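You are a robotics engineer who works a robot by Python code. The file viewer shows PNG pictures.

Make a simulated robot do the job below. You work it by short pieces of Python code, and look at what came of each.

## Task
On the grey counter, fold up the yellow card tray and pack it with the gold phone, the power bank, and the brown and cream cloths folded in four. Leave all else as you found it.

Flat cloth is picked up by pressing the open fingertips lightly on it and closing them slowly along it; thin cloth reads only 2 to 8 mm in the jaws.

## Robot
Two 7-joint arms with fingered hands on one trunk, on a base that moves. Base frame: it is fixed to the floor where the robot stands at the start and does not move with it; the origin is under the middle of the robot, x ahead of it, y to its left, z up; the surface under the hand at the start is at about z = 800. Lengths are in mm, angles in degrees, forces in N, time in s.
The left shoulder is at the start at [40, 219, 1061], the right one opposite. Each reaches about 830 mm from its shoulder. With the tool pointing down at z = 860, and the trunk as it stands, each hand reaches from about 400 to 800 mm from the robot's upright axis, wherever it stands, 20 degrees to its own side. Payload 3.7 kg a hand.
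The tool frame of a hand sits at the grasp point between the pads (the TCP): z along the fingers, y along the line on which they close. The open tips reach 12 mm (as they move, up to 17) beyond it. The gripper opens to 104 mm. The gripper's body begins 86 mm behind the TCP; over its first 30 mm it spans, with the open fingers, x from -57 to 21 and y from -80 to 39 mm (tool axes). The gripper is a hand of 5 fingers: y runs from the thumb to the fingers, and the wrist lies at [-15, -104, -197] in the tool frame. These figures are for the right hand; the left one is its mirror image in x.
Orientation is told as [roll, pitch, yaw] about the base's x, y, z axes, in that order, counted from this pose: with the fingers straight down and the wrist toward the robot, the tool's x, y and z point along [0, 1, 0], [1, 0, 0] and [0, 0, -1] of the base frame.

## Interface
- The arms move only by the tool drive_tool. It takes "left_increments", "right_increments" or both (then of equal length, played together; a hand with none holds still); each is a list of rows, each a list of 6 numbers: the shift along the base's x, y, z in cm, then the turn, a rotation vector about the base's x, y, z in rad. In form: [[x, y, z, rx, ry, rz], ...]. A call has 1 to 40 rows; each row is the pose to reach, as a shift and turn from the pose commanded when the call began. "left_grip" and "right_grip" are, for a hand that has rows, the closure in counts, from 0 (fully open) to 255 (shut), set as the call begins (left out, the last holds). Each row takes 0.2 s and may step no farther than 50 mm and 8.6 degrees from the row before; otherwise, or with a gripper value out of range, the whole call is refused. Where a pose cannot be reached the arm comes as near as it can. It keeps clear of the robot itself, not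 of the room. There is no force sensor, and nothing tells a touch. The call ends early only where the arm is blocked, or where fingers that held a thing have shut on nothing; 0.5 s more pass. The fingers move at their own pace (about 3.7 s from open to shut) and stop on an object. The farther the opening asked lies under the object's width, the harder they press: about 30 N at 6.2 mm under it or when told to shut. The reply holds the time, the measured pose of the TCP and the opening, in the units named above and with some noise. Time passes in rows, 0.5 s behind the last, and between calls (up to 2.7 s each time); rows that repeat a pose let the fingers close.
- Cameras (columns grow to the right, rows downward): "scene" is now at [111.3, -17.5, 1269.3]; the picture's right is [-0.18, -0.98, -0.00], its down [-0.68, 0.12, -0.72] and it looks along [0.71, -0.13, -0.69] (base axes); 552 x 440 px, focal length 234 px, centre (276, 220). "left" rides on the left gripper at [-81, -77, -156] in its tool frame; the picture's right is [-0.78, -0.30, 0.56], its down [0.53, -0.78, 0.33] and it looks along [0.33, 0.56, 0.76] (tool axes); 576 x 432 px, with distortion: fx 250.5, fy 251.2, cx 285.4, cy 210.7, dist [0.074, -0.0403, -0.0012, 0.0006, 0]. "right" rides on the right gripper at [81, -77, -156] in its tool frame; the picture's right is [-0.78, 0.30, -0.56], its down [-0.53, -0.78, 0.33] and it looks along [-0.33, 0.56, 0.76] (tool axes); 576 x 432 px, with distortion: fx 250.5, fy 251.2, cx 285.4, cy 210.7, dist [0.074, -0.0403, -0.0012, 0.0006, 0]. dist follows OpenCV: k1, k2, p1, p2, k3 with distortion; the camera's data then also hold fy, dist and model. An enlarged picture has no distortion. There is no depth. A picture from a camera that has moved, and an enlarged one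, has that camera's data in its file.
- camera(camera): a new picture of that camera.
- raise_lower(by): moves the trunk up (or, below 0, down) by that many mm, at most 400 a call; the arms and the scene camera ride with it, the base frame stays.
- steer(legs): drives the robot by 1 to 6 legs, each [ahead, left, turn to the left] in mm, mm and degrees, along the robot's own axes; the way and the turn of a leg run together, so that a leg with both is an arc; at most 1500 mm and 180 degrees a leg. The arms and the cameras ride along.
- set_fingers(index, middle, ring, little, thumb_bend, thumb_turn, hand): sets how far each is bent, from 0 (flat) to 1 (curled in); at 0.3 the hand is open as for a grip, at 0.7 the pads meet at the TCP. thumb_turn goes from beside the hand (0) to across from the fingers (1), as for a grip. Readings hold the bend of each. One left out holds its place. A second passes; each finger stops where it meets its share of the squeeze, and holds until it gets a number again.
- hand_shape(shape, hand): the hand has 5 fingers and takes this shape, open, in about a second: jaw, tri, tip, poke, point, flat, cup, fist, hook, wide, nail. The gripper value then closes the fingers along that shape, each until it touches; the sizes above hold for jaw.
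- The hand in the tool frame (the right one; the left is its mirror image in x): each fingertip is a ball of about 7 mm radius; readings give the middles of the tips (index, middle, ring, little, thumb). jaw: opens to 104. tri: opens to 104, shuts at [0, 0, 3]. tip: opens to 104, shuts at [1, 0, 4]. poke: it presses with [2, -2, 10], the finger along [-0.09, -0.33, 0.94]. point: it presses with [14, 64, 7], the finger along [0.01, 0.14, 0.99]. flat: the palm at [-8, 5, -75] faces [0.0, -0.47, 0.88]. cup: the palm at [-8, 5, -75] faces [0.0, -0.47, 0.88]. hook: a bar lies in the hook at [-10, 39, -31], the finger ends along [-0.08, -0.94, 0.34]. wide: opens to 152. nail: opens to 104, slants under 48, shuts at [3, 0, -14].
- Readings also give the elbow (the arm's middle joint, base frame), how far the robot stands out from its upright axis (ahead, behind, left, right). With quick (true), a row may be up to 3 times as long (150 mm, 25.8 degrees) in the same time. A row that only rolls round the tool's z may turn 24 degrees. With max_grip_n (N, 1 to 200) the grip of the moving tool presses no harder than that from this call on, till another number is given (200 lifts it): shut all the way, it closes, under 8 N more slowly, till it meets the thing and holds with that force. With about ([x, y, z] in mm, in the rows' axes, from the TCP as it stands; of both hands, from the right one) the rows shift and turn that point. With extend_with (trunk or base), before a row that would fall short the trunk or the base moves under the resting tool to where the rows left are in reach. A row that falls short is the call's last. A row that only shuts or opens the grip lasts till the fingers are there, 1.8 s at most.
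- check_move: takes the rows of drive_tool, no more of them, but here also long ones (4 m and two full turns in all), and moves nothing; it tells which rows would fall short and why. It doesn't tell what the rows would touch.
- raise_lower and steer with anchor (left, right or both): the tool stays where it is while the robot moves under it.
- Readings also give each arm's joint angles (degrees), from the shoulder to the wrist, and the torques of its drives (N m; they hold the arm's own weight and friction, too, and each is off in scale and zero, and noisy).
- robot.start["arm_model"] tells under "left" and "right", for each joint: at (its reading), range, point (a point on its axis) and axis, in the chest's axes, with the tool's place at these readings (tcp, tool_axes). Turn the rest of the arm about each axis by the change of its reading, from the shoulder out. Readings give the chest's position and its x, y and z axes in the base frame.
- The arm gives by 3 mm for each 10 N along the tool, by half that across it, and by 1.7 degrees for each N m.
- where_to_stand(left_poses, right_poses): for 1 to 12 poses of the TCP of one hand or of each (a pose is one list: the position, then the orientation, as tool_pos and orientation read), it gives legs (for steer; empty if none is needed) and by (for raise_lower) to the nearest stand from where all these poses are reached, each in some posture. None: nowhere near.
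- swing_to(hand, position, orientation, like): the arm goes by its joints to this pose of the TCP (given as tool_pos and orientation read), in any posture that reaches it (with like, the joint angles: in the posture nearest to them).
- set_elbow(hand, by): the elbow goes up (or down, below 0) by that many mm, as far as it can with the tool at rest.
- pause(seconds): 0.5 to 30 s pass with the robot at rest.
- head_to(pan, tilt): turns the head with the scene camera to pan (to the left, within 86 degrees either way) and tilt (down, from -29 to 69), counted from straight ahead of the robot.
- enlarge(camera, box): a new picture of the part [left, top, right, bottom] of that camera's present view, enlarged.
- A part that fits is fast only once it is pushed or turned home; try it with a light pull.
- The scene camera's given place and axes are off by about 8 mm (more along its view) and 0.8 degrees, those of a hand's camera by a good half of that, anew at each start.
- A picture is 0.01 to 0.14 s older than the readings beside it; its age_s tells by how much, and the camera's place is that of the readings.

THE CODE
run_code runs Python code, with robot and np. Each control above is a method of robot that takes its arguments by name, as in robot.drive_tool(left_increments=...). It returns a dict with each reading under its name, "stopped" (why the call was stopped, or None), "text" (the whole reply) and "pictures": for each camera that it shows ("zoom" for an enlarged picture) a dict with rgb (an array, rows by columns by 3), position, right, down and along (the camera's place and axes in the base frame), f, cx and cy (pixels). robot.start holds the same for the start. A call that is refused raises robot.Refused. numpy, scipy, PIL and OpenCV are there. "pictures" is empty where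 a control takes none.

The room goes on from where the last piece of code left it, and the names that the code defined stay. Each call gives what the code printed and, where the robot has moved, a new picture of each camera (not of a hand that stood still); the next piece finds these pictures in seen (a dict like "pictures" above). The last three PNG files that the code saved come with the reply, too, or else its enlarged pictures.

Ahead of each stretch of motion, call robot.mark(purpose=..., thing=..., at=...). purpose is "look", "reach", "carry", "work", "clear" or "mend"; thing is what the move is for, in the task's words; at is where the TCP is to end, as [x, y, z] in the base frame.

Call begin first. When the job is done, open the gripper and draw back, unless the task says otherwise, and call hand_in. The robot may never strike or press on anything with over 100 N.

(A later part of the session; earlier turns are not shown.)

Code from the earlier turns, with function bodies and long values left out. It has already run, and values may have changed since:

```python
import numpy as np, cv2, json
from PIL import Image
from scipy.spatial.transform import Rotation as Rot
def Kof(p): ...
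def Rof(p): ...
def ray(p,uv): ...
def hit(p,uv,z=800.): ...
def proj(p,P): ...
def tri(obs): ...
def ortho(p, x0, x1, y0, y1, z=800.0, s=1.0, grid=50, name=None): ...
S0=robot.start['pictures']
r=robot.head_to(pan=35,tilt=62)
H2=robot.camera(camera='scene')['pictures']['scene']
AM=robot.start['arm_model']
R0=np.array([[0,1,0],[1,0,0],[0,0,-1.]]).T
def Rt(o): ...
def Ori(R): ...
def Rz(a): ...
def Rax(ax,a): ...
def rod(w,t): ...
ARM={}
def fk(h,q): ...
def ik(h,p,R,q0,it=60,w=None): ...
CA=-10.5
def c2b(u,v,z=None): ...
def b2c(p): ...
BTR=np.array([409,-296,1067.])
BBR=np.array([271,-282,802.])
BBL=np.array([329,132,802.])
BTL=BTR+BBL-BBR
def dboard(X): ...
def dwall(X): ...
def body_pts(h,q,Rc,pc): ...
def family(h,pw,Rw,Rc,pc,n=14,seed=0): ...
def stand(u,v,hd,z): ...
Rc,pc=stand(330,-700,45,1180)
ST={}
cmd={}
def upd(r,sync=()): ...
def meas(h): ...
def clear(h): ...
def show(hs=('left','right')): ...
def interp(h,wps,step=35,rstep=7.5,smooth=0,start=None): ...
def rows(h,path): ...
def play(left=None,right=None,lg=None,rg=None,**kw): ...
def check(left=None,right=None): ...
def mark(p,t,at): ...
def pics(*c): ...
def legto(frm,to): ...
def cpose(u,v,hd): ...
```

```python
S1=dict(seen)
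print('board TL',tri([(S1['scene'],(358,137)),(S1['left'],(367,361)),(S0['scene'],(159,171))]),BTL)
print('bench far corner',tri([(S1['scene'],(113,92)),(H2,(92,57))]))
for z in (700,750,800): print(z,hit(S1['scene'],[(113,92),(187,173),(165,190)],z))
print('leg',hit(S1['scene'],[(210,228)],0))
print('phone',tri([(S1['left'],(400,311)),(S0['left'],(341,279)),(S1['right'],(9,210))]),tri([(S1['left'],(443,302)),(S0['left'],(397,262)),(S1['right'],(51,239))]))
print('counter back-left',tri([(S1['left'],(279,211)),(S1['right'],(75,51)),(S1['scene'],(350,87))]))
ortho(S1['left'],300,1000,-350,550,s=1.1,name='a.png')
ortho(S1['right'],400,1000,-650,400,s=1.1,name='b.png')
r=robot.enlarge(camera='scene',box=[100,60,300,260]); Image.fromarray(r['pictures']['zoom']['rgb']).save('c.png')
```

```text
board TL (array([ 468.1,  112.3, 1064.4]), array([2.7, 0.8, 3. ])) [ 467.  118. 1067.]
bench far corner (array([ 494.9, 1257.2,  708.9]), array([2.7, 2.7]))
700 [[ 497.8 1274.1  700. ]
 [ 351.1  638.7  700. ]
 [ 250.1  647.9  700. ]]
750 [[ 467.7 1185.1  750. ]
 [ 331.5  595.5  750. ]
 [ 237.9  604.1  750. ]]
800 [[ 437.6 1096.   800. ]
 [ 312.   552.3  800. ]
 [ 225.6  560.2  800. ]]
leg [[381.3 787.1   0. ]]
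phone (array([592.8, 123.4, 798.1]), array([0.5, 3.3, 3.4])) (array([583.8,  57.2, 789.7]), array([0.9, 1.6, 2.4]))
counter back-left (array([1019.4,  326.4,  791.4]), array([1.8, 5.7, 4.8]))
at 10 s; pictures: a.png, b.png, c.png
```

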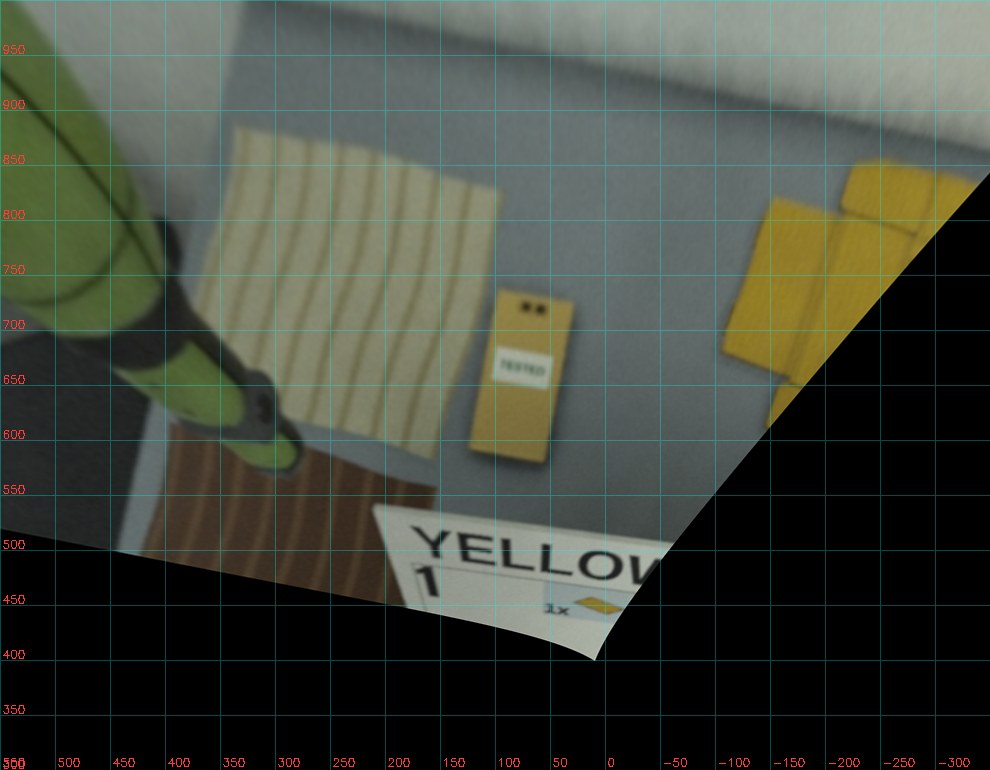

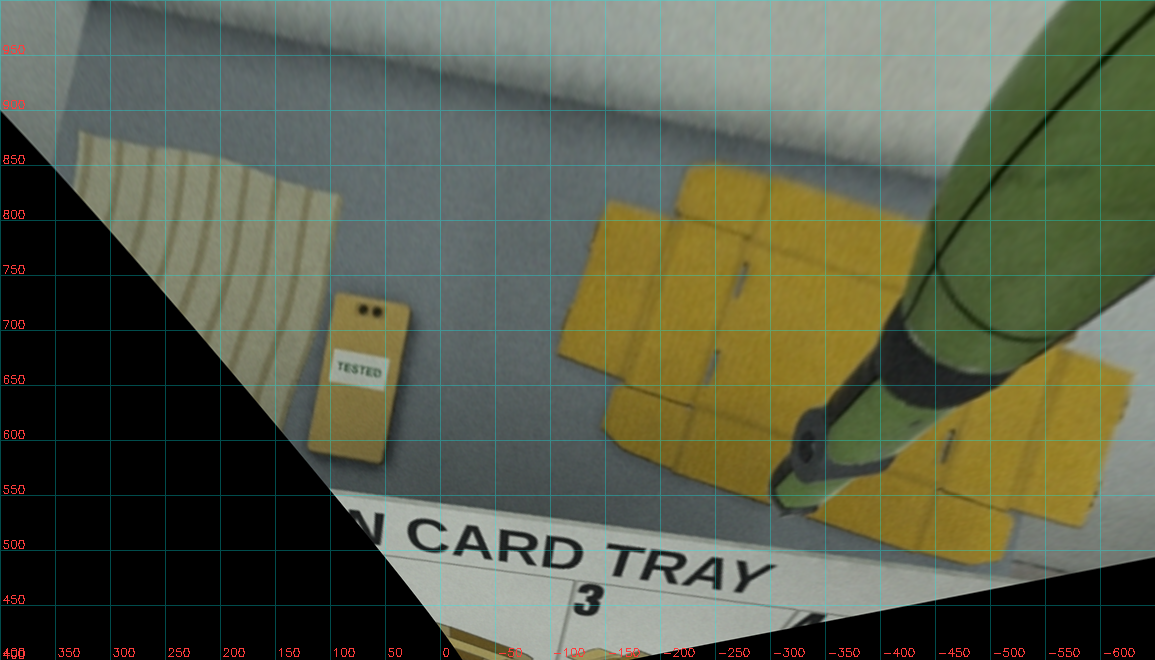

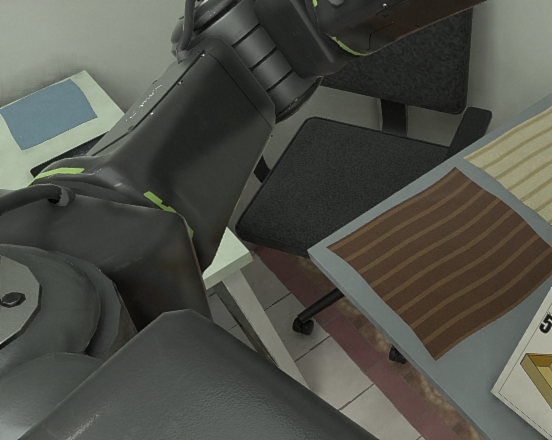

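```python
mark('reach','yellow card tray',c2b(700,-420,1135))
b0=ST['robot x, y, heading']; b1=cpose(40,-500,16); b2=cpose(305,-690,47)
legs=[legto(b0,b1),legto(b1,b2)]; print(legs,b2)
r=upd(robot.steer(legs=legs),('left','right')); print(r['stopped'])
upd(robot.head_to(pan=0,tilt=50))
show(); print(ST['stands out'])
```

```text
[[-80.27189759126772, -500.8801833393155, 5.4], [128.2333144396893, -304.160158792018, 31.0]] [np.float64(174.1502342174244), np.float64(-734.0277214942337), 36.5]
None
t 17.0 stopped None base [165.0, -742.1, 36.0] chest z 1210.7
left pos [ 518.2 -334.5 1136.7] c [ 570.5 -234.5 1136.7] ori [-0.3, -15.1, 35.9] err [-0.8  0.4 -0.1] w 103.7 jaw
    q [75.6, 33.9, -54.1, 116.7, 39.3, -100.1, 60.0] elbow c [ 228.  -215.  1154.9] clear board 123 wall 328
right pos [ 645.  -576.3 1141. ] c [ 739.2 -449.1 1141. ] ori [0.0, -15.0, 36.0] err [-1.2  0.4  0.4] w 103.7 jaw
    q [75.1, 40.5, -51.5, 125.9, 44.0, -103.1, 62.4] elbow c [ 790.  -778.1 1157.9] clear board 323 wall 56
[600.0, 310.0, 460.0, 490.0]
at 17 s; pictures: scene, right, left
```

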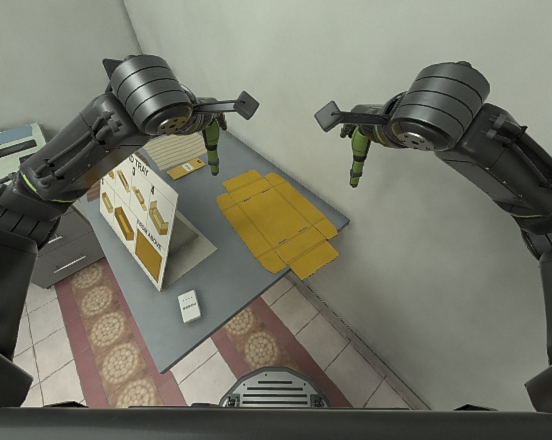

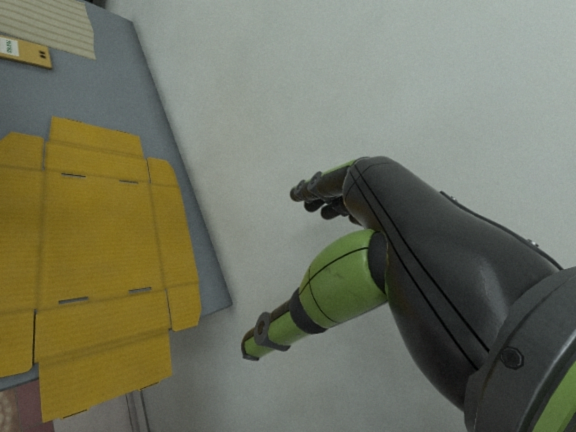

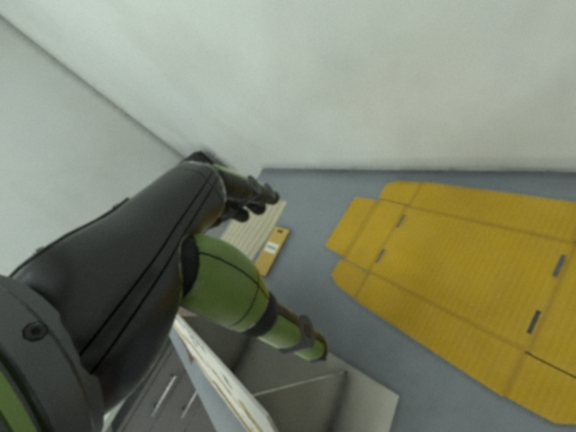

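```python
S2=dict(seen)
def zoom(cam,box): return robot.enlarge(camera=cam,box=[int(b) for b in box])['pictures']['zoom']
def orthoF(p,O,ang,x0,x1,y0,y1,z=798.,s=1.0,grid=50,name=None):
    q=dict(p); R=Rz(ang); O=np.array([O[0],O[1],0.])
    q['position']=(np.array(p['position'])-O)@R
    for k in('right','down','along'): q[k]=np.array(p[k])@R
    return ortho(q,x0,x1,y0,y1,z,s,grid,name)
def oc(p,u0,u1,v0,v1,z=798.,s=1.0,grid=50,name=None): return orthoF(p,(0,0),CA,u0,u1,v0,v1,z,s,grid,name)
Z2=zoom('scene',[140,150,360,330])
oc(Z2,270,950,-560,100,s=1.4,name='a.png')
oc(S2['right'],480,950,-560,100,s=1.7,name='b.png')
oc(S2['left'],400,950,-560,100,s=1.6,name='c.png')
```

```text
at 17 s; pictures: a.png, b.png, c.png
```

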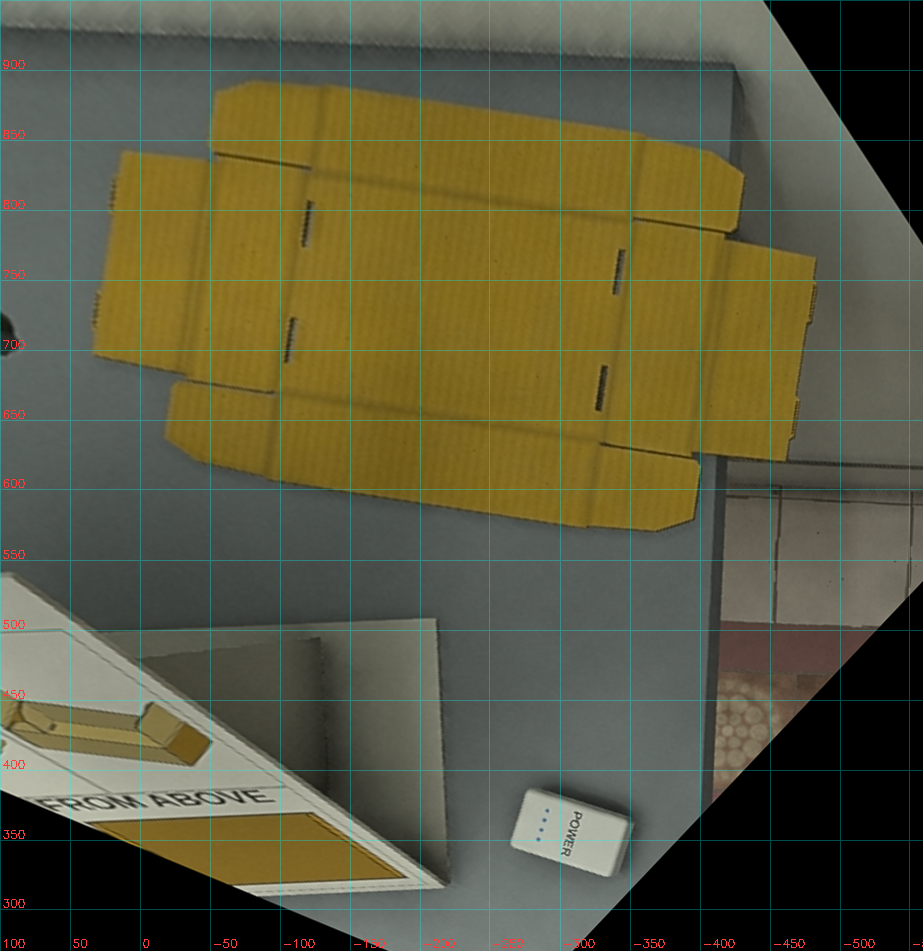

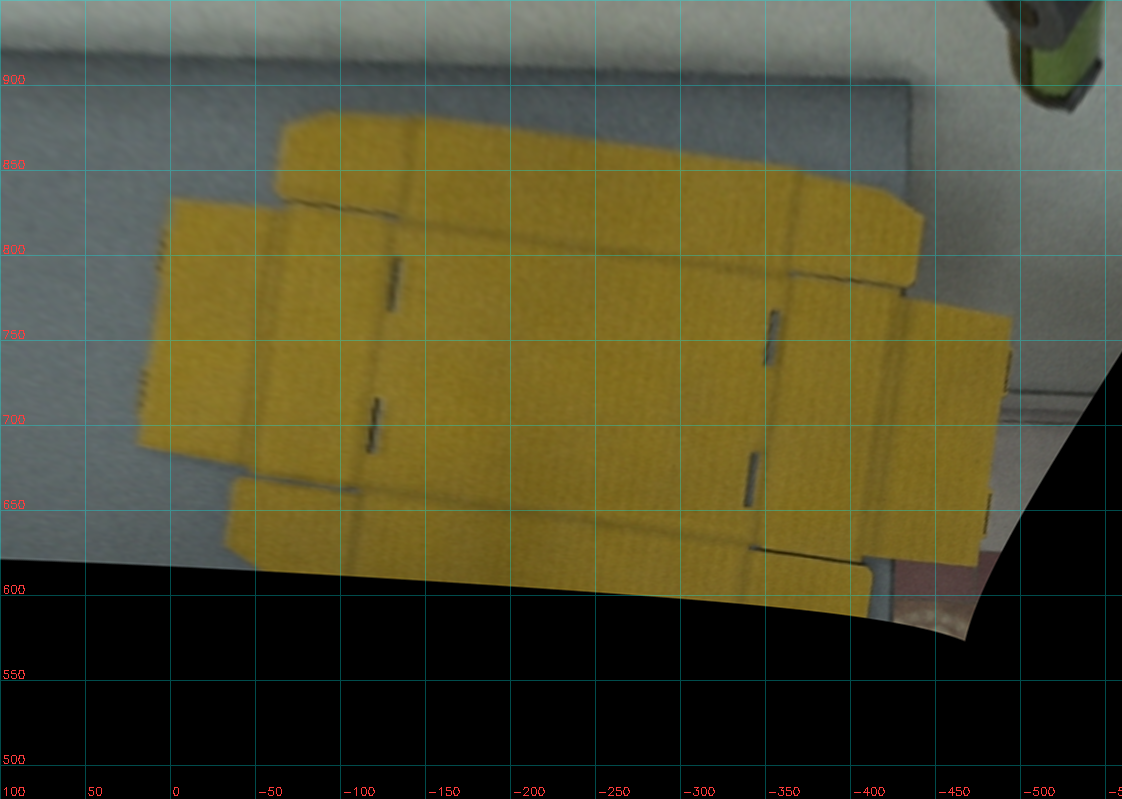

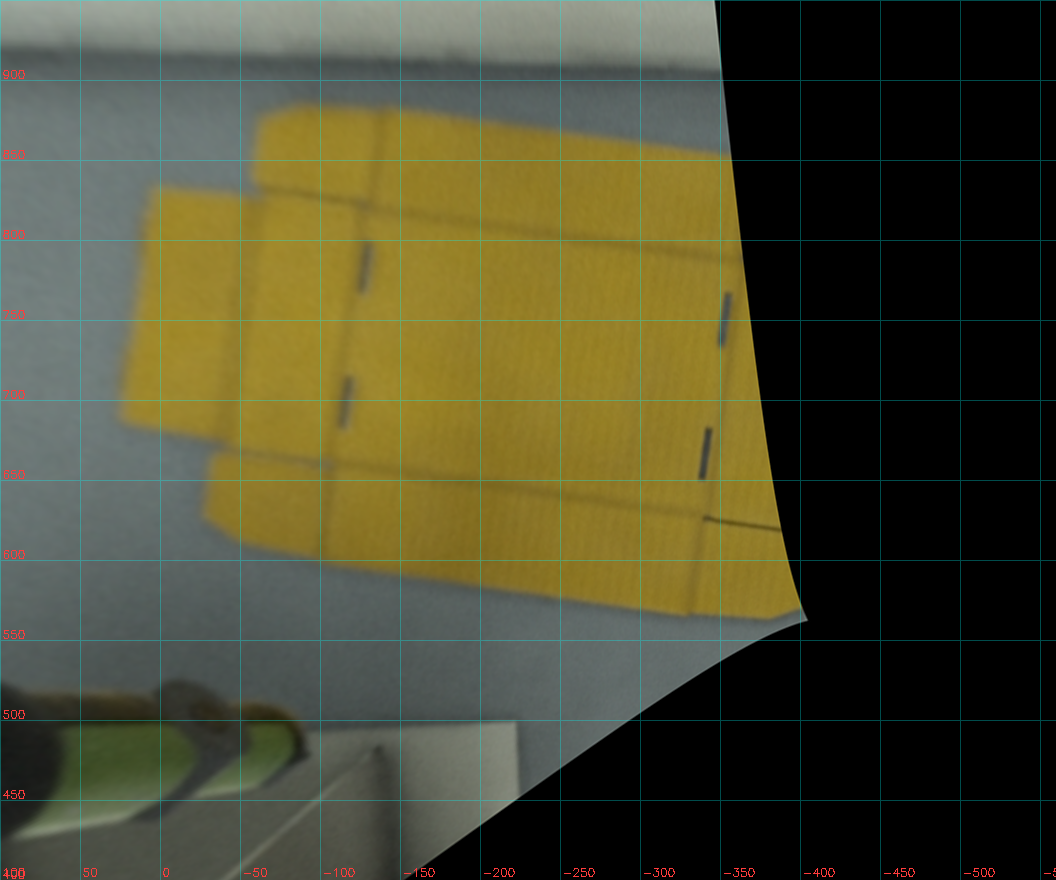

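```python
a=zoom('right',[280,140,390,230]); b=zoom('right',[225,285,335,370]); c=zoom('right',[20,270,210,425])
Image.fromarray(a['rgb']).save('a.png');Image.fromarray(b['rgb']).save('b.png');Image.fromarray(c['rgb']).save('c.png')
print(tri([(S2['right'],(74,299)),(S2['left'],(534,321))]),tri([(S2['right'],(140,290)),(S2['left'],(559,265))]),tri([(S2['right'],(73,175)),(S2['left'],(381,256))]),tri([(S2['right'],(128,181.5)),(S2['left'],(401,221))]))
```

```text
(array([ 595., -457.,  796.]), array([0.6, 0.6])) (array([ 676.2, -484.3,  792. ]), array([0.3, 0.3])) (array([ 668. , -240.4,  790.6]), array([0., 0.])) (array([ 748.8, -267.7,  791.4]), array([0.7, 0.7]))
at 17 s; pictures: a.png, b.png, c.png
```

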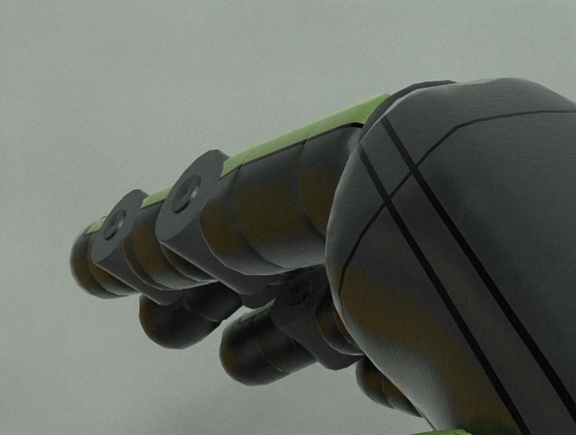

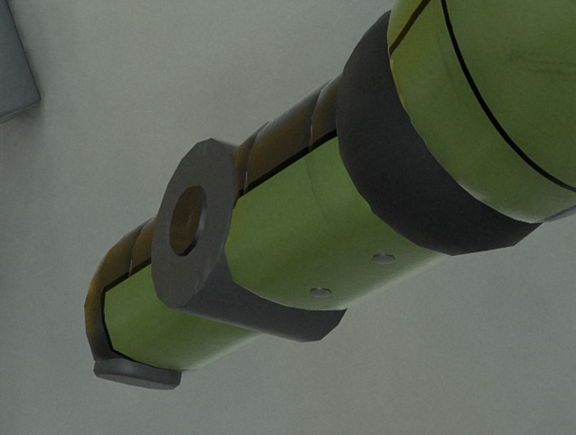

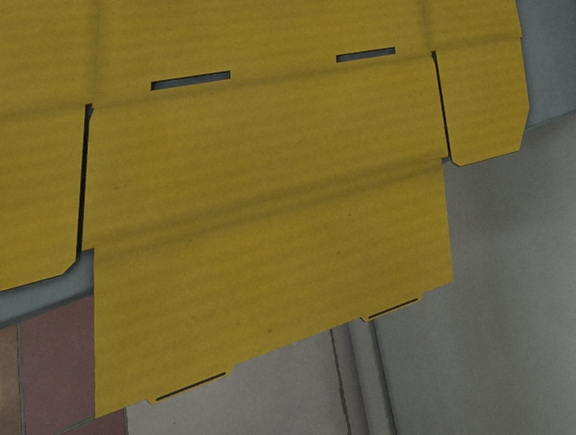

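```python
def toolcam(p,h):
    pp,R=meas(h); q=dict(p); q['position']=(np.array(p['position'])-pp)@R
    for k in('right','down','along'): q[k]=np.array(p[k])@R
    return q
def hitx(p,uv,x):
    v=ray(p,uv); o=np.array(p['position']); t=(x-o[0])/v[:,0]; return o+v*t[:,None]
ta=toolcam(a,'right'); tb=toolcam(b,'right')
print(ta['position'])
print('index tip proj',proj(ta,ST['right_fingertips']), 'thumb',proj(tb,ST['right_fingertips'][4]))
for x in(13,16,19): print(x,'PIP,DIP',hitx(ta,[(185,194),(115,226)],x).ravel())
print('thumb IP',hitx(tb,[(186,220)],10),'nail',hitx(tb,[(95,372),(180,378)],3),'MCP',hitx(tb,[(430,150)],5))
# side view of the left hand from the right camera is not available; use the scene camera
a2=zoom('scene',[185,95,255,185]); b2=zoom('scene',[320,105,400,195])
Image.fromarray(a2['rgb']).save('a.png');Image.fromarray(b2['rgb']).save('b.png')
```

```text
[  81.1  -77.9 -154.5]
index tip proj [[108.3 267.7]
 [175.8 315.3]
 [257.7 358.6]
 [383.3 378.5]
 [-95.4 966.9]] thumb [[159.4 290.1]]
13 PIP,DIP [ 13.   52.8 -28.1  13.   57.3  -7.8]
16 PIP,DIP [ 16.   47.1 -33.7  16.   51.3 -14.2]
19 PIP,DIP [ 19.   41.3 -39.3  19.   45.4 -20.7]
thumb IP [[ 10.  -53.9 -17.4]] nail [[  3.  -68.7   5.5]
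 [  3.  -67.4 -14.1]] MCP [[  5.  -45.2 -49.9]]
at 17 s; pictures: a.png, b.png
```

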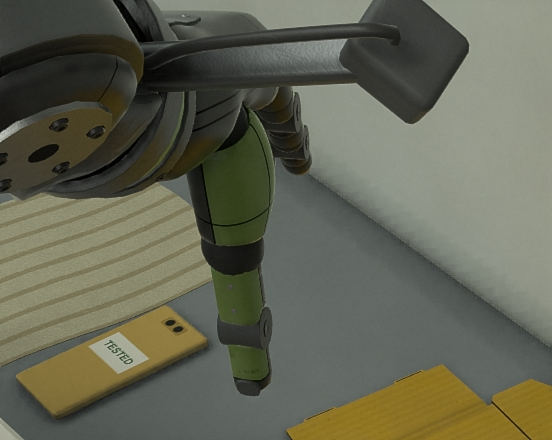

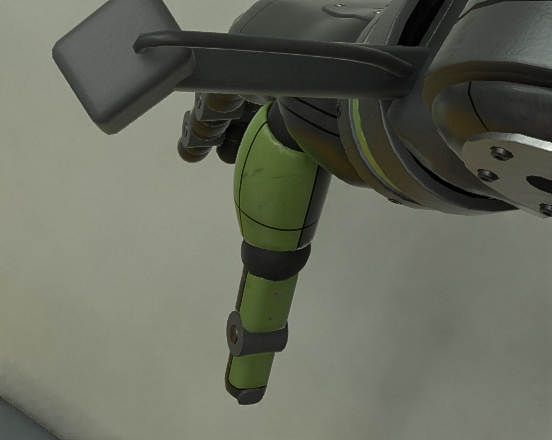

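```python
def chest(): 
    return np.array(ST['chest axes']).T,np.array(ST['chest position'],float)
def simpath(h,path,q0=None,Rc=None,pc=None,verbose=True):
    if Rc is None: Rc,pc=chest()
    q=np.array(ST[h+'_joint angles'] if q0 is None else q0,float); out=[]; mb=mw=1e9; me=0
    for p,R in path:
        q,e=ik(h,Rc.T@(p-pc),Rc.T@R,q); X,rad,P=body_pts(h,q,Rc,pc)
        mb=min(mb,np.min(dboard(X)-rad)); mw=min(mw,np.min(dwall(X)-rad)); me=max(me,e); out.append((q,X,rad))
    if verbose: print(h,'end q',q,'elbow c',b2c(P[3]),'min board %.0f wall %.0f err %.1f'%(mb,mw,me))
    return out
s=robot.start
for h,p1 in(('left',[530,120,1135]),('right',[490,-150,1140])):
    st=(np.array(s[h+'_tool_pos'])+[0,0,150],Rt(s[h+'_orientation']))
    simpath(h,interp(h,[(p1,Rt([0,-15,0]))],start=st),s[h+'_joint angles'],np.eye(3),np.array([2.3,-.9,1210.5]))
    print('   real',ST[h+'_joint angles'])
def RC(yaw,pitch=0,roll=0): return Rt([roll,pitch,yaw+CA])
pl=interp('left',[(c2b(620,-380,1130),RC(35,-8)),(c2b(650,-390,950),RC(30)),(c2b(680,-320,805),RC(30))],smooth=2)
pr=interp('right',[(c2b(725,-270,900),RC(70)),(c2b(725,-260,805),RC(70))],smooth=2)
o=simpath('left',pl); o=simpath('right',pr)
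check(pl,pr)
```

```text
left end q [ 75.8  33.7 -55.2 115.7  39.1 -99.4  60.2] elbow c [ 233.1  431.2 1155.5] min board 103 wall 356 err 0.0
   real [75.6, 33.9, -54.1, 116.7, 39.3, -100.1, 60.0]
right end q [  75.4   41.2  -52.8  125.3   44.3 -101.7   62.7] elbow c [ 355.6 -357.1 1161. ] min board 108 wall 363 err 0.0
   real [75.1, 40.5, -51.5, 125.9, 44.0, -103.1, 62.4]
left end q [ 54.5  14.  -77.5  79.3  26.3 -62.1  54.5] elbow c [ 297.5 -294.  1032.7] min board 45 wall 205 err 0.0
right end q [ 57.3  10.4 -70.6  58.9  39.5 -49.6  28.4] elbow c [ 693.7 -653.3 1046.6] min board 161 wall 60 err 0.0
left every row is in reach
left fingertips at the last pose, as now bent (base frame): [[666.0, -425.0, 802.0], [661.0, -409.0, 801.0], [656.0, -392.0, 805.0], [648.0, -379.0, 824.0], [554.0, -459.0, 803.0]]
right every row is in reach
right fingertips at the last pose, as now bent (base frame): [[688.0, -335.0, 802.0], [704.0, -342.0, 801.0], [718.0, -351.0, 805.0], [730.0, -360.0, 824.0], [634.0, -438.0, 803.0]]
at 17 s; pictures: scene
```

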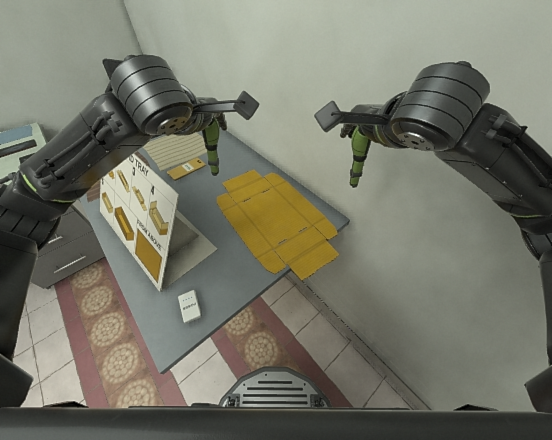

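```python
mark('reach','yellow card tray',c2b(722,-250,814))
pr=interp('right',[(c2b(722,-280,930),RC(72)),(c2b(722,-250,840),RC(72)),(c2b(722,-250,814),RC(72),3)],step=40,smooth=2)
simpath('right',pr)
play(right=pr); show(('right',)); print(ST['right_joint torques'],ST['right_fingertips'])
```

```text
right end q [ 58.5   8.8 -69.9  56.8  41.7 -49.6  24.6] elbow c [ 690.4 -644.3 1051.8] min board 158 wall 60 err 0.0
t 20.5 stopped None base [165.0, -742.1, 36.0] chest z 1210.6
right pos [ 663.4 -377.3  814.4] c [ 721.  -250.1  814.4] ori [0.0, -0.2, 61.7] err [-1.   0.1  0.4] w 103.7 jaw
    q [57.5, 9.1, -68.2, 58.5, 40.2, -50.6, 24.4] elbow c [ 689.8 -649.  1048. ] clear board 171 wall 133
[16.62, -0.4, 5.03, 5.0, -0.24, 0.57, 0.07] [[6.3, 58.2, 3.2], [-10.5, 59.2, 4.0], [-28.2, 59.4, 0.4], [-42.5, 56.8, -18.3], [0.0, -58.6, 2.6]]
at 21 s; pictures: scene, right
```

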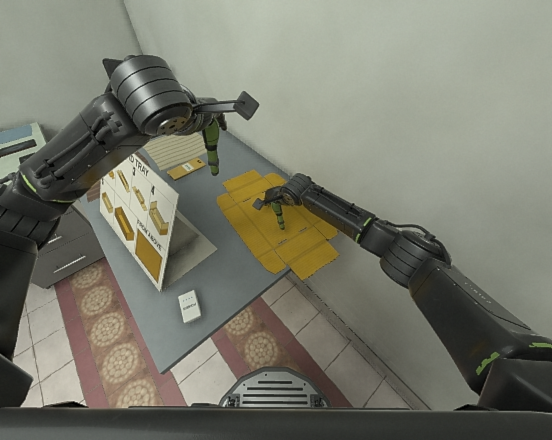

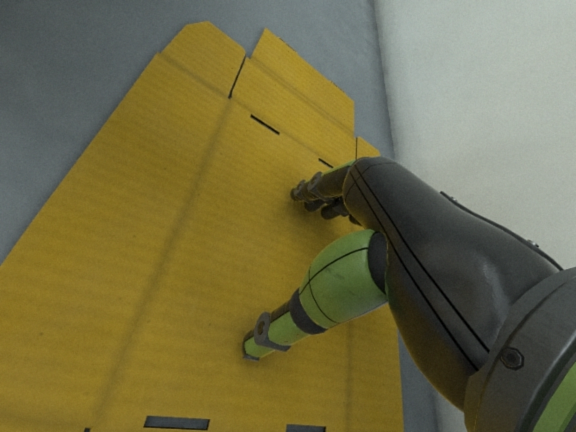

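```python
P1=seen['right']
for uv,uv2 in [((177,423),(74,299)),((264.5,124.5),(73,175)),((229,98),(46,170))]:
    X,res=tri([(P1,uv),(S2['right'],uv2)]); print(b2c(X),res)
def force(h,tau0):
    Rc,pc=chest(); pp,RR,P,A=fk(h,ST[h+'_joint angles']); J=np.cross(A,(pp-P)/1000)
    d=np.array(ST[h+'_joint torques'])-np.array(tau0)
    return -Rc@np.linalg.lstsq(J,d,rcond=None)[0]
tau=ST['right_joint torques']
mark('work','yellow card tray',c2b(722,-250,806))
play(right=interp('right',[(c2b(722,-250,806),None,3)])); show(('right',)); print(ST['right_joint torques'],force('right',tau),ST['right_fingertips'])
```

```text
[ 667.6 -342.6  802.6] [0.3 0.3]
[ 698.2 -123.5  802.4] [0. 0.]
[ 663.5 -111.5  798.9] [1.5 1.5]
t 21.4 stopped None base [165.0, -742.1, 36.0] chest z 1211.0
right pos [ 663.3 -376.5  809.8] c [ 720.8 -249.3  809.8] ori [-0.1, -0.7, 61.8] err [-1.1  0.9  3.8] w 103.3 jaw
    q [57.1, 8.8, -68.2, 57.6, 39.7, -49.4, 24.3] elbow c [ 687.7 -648.5 1046.1] clear board 173 wall 133
[13.8, -0.64, 3.73, 3.21, -0.27, 0.19, 0.05] [-2.  -4.4  7.9] [[6.3, 58.2, 3.2], [-10.5, 59.2, 4.0], [-28.2, 59.4, 0.4], [-42.5, 56.8, -18.3], [0.0, -58.6, 2.6]]
at 21 s; pictures: scene, right
```

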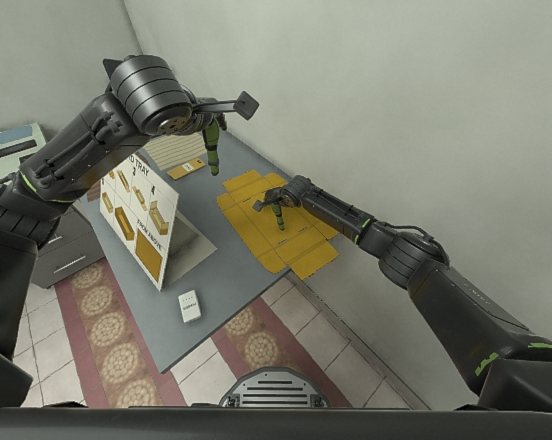

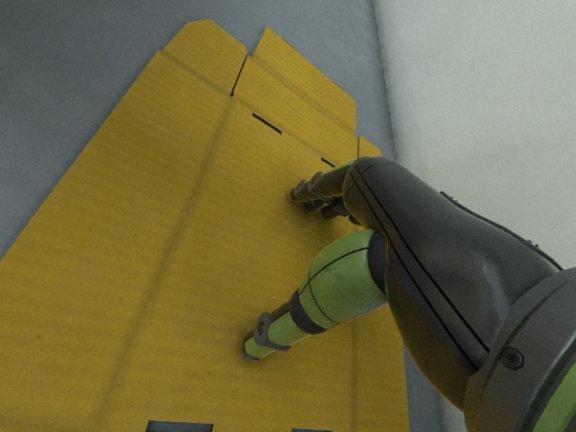

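```python
mark('carry','yellow card tray',c2b(676,-361,807))
play(right=interp('right',[(c2b(676,-361,807),RC(77.5))],step=15)); show(('right',))
Z=zoom('scene',[170,160,360,320])
oc(Z,450,950,-640,-50,z=800,s=1.5,name='a.png')
oc(seen['right'],450,950,-640,-50,z=801,s=1.5,name='b.png')
oc(pics('left')[0],450,950,-640,-50,z=798,s=1.5,name='c.png')
```

```text
t 23.8 stopped None base [165.0, -742.1, 36.0] chest z 1211.6
right pos [ 598.2 -477.1  810.5] c [ 675.1 -360.1  810.5] ori [-0.1, -0.7, 66.9] err [-0.7  1.   3.5] w 103.9 jaw
    q [48.6, 28.3, -71.3, 93.4, 33.4, -56.3, 35.0] elbow c [ 729.  -755.7 1026. ] clear board 216 wall 118
at 24 s; pictures: scene, right, a.png, b.png, c.png
```

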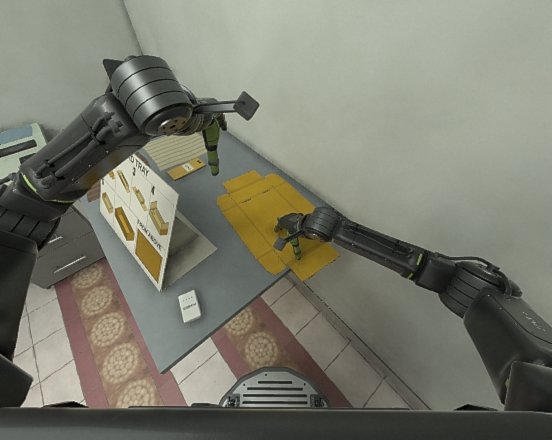

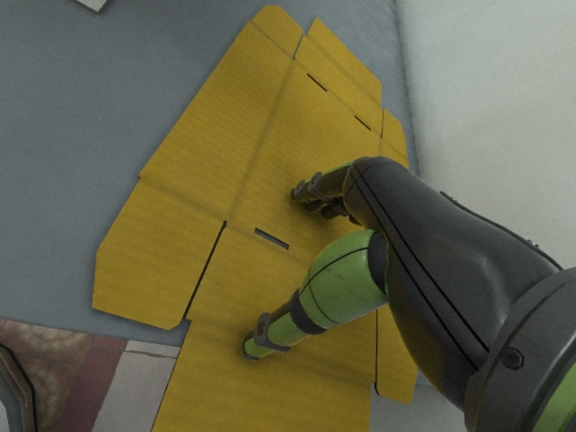

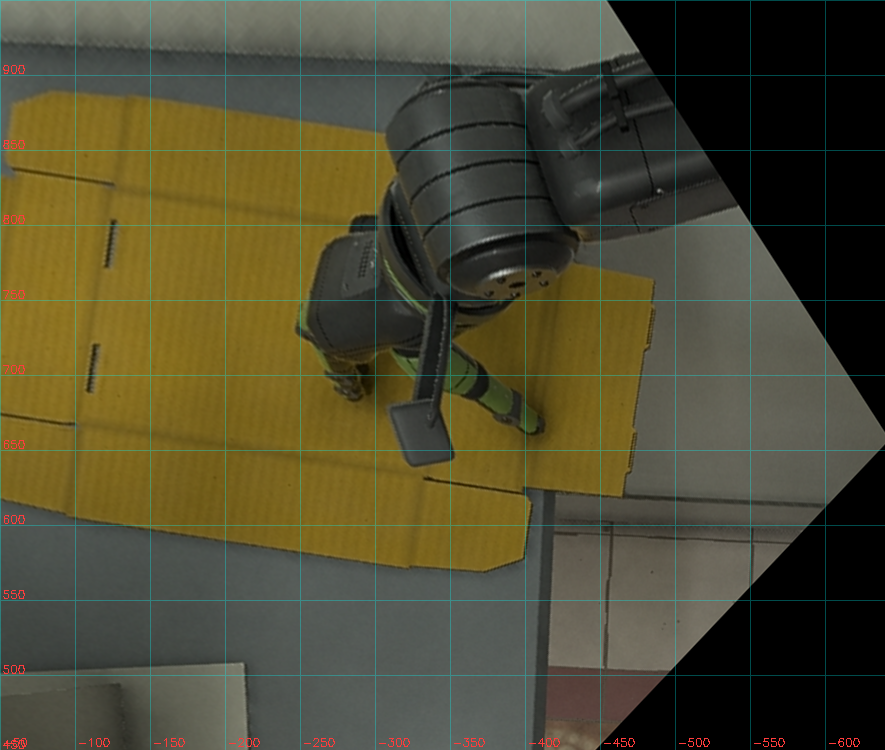

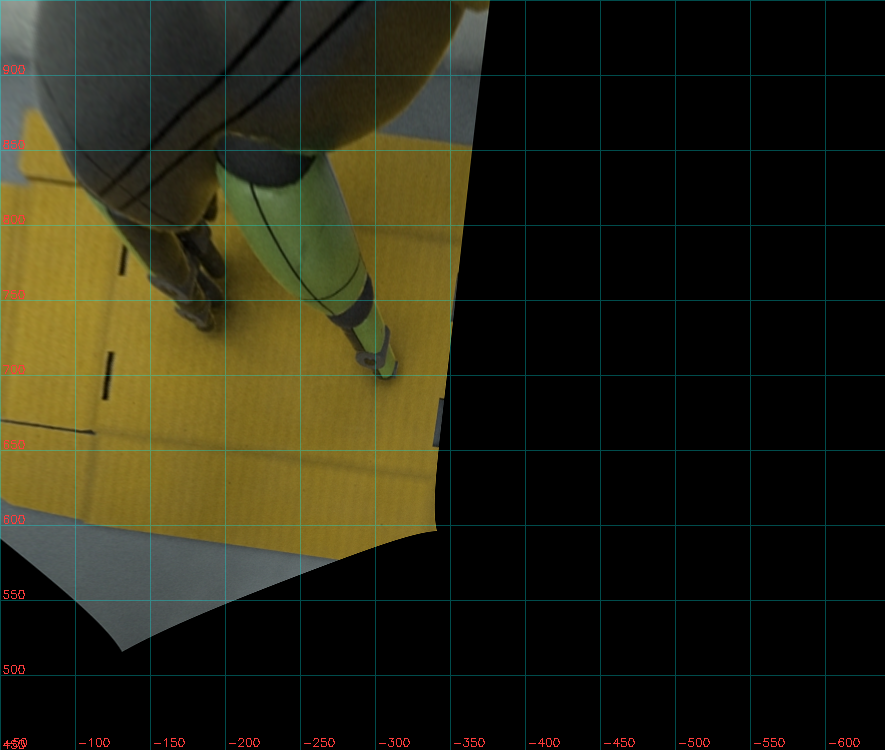

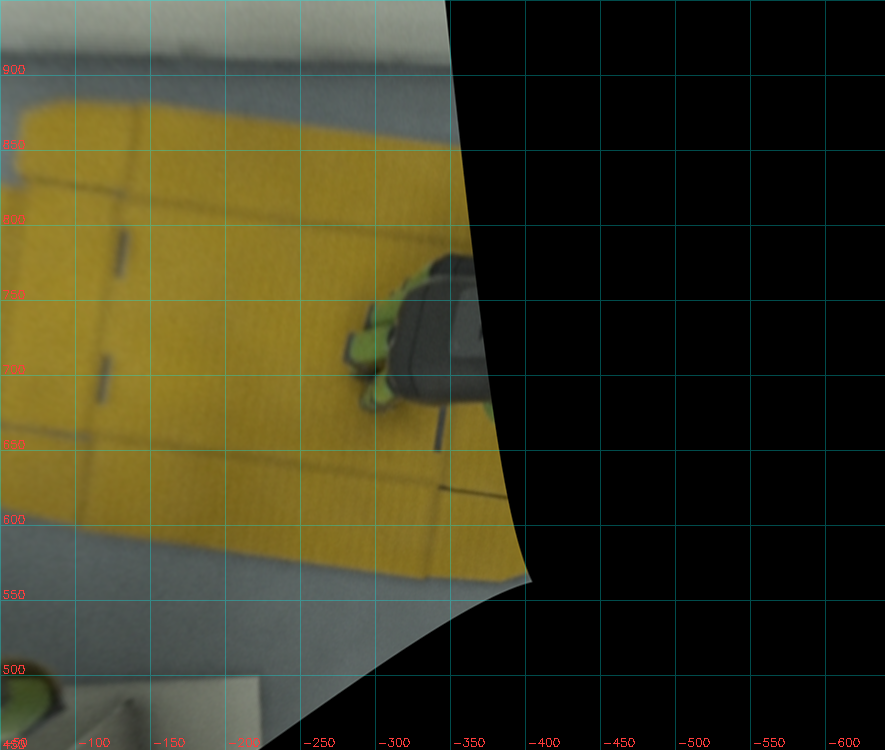

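```python
Rp=RC(72,-66)
pr=interp('right',[(c2b(676,-375,850),RC(76,-5)),(c2b(672,-490,862),RC(73,-40)),(c2b(672,-525,815),Rp),(c2b(676,-510,799),Rp)],step=30,smooth=2)
pr2=interp('right',[(c2b(696,-463,799),Rp)],step=15,start=pr[-1])
pr3=interp('right',[(c2b(672,-572,800),RC(77,-66))],step=15,start=pr2[-1])
o=simpath('right',pr+pr2+pr3)
for k in range(0,len(o),3): print(o[k][0],b2c(o[k][1][13]),b2c(o[k][1][7]))
check(right=pr+pr2+pr3)
```

```text
right end q [-25.9   2.1  14.9  91.1 -47.3  58.4  51.8] elbow c [ 409.3 -921.1  919. ] min board 223 wall 108 err 0.1
[ 48.2  30.9 -70.3  97.8  32.4 -57.   36.8] [ 664.6 -482.3 1019.8] [ 734.3 -767.3 1029.5]
[ 34.1  44.4 -64.9 116.4   8.8 -47.3  50.7] [ 645.5 -582.  1007.4] [ 728.9 -863.2 1019.2]
[ -2.   48.7 -42.5 120.8 -41.5 -24.5  78. ] [ 626.1 -686.8  940.7] [ 651.5 -974.5  992.9]
[-25.7   0.4   6.7 103.3 -58.2  37.2  59.9] [ 618.5 -731.7  836.6] [ 401.3 -911.6  918. ]
[-18.7  -4.7  11.2  88.5 -51.4  49.9  47.9] [ 626.4 -714.7  783.9] [ 407.2 -866.7  906.4]
[-12.9  -5.3   9.8  84.3 -52.8  47.5  47.7] [ 641.4 -679.4  783.9] [ 426.  -841.6  899.9]
[-18.1  -2.3  11.2  87.8 -51.1  51.1  49.8] [ 639.5 -722.   784.2] [ 418.9 -873.4  904.9]
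[-22.8   0.4  13.3  90.1 -48.9  55.3  51.2] [ 637.7 -764.3  784.6] [ 412.8 -902.9  912.6]
right every row is in reach
right fingertips at the last pose, as now bent (base frame): [[560.0, -658.0, 852.0], [576.0, -664.0, 853.0], [590.0, -674.0, 854.0], [597.0, -696.0, 860.0], [546.0, -705.0, 746.0]]
at 24 s; pictures: scene
```

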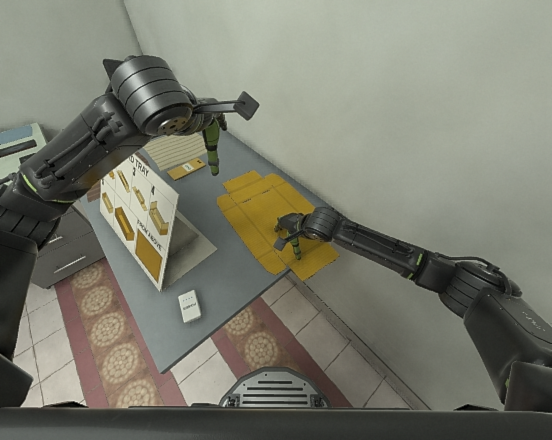

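```python
Rp=RC(76,-58)
mark('reach','yellow card tray',c2b(690,-464,799))
pr=interp('right',[(c2b(676,-375,850),RC(77,-5)),(c2b(674,-490,865),RC(76,-38)),(c2b(676,-525,820),RC(76,-55)),(c2b(680,-505,800),Rp),(c2b(690,-464,799),Rp,3)],step=30,smooth=2)
simpath('right',pr)
play(right=pr,rg=130); show(('right',)); print(ST['right_fingertips'],ST['right_bend'])
```

```text
right end q [-15.    3.4   1.6  91.7 -57.5  35.8  59.1] elbow c [ 451.2 -880.9  901.5] min board 224 wall 107 err 0.0
t 26.9 stopped None base [164.9, -742.2, 36.0] chest z 1210.5
right pos [ 592.9 -582.3  799.4] c [ 689.1 -464.5  799.4] ori [-0.1, -57.9, 65.4] err [-1.  -0.3  0.4] w 50.2 jaw
    q [-15.1, 11.2, -6.7, 92.6, -41.7, 28.8, 49.1] elbow c [ 480.8 -908.8  905. ] clear board 402 wall 178
[[5.7, 31.8, 3.8], [-11.6, 32.1, 3.4], [-26.5, 33.2, -0.2], [-42.5, 34.8, -12.9], [-1.8, -33.0, 1.9]] [0.51, 0.51, 0.5, 0.51, 0.5, 1.0]
at 27 s; pictures: scene, right
```

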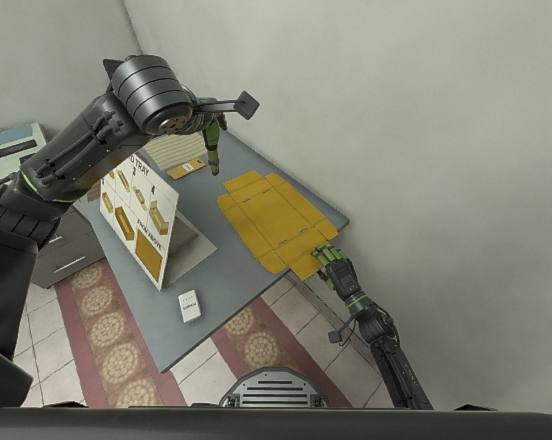

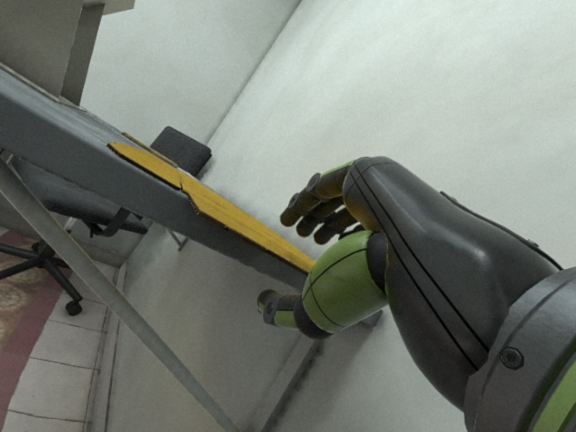

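```python
mark('carry','yellow card tray',c2b(664,-577,800))
play(right=[cmd['right']]*2,rg=255,max_grip_n=8); print(ST['right_width'])
if ST['right_width']>6: play(right=[cmd['right']]*4); print(ST['right_width'])
play(right=interp('right',[(c2b(668,-520,800),RC(80,-58)),(c2b(664,-577,800),RC(81,-58))],step=15,smooth=1)); show(('right',))
Z=zoom('scene',[170,160,380,330])
oc(Z,450,950,-680,-50,z=798,s=1.5,name='a.png')
L=pics('left')[0]
oc(L,450,950,-680,-50,z=798,s=1.5,name='c.png')
```

```text
4.6
t 32.8 stopped None base [165.0, -742.1, 36.0] chest z 1210.6
right pos [ 546.5 -688.4  800.7] c [ 662.8 -577.3  800.7] ori [-0.4, -57.9, 70.6] err [-1.2 -0.1  0.7] w 3.6 jaw
    q [-31.0, 19.1, 1.2, 99.3, -35.4, 41.4, 48.4] elbow c [ 460.8 -994.6  944.1] clear board 480 wall 198
at 33 s; pictures: scene, right, a.png, c.png
```

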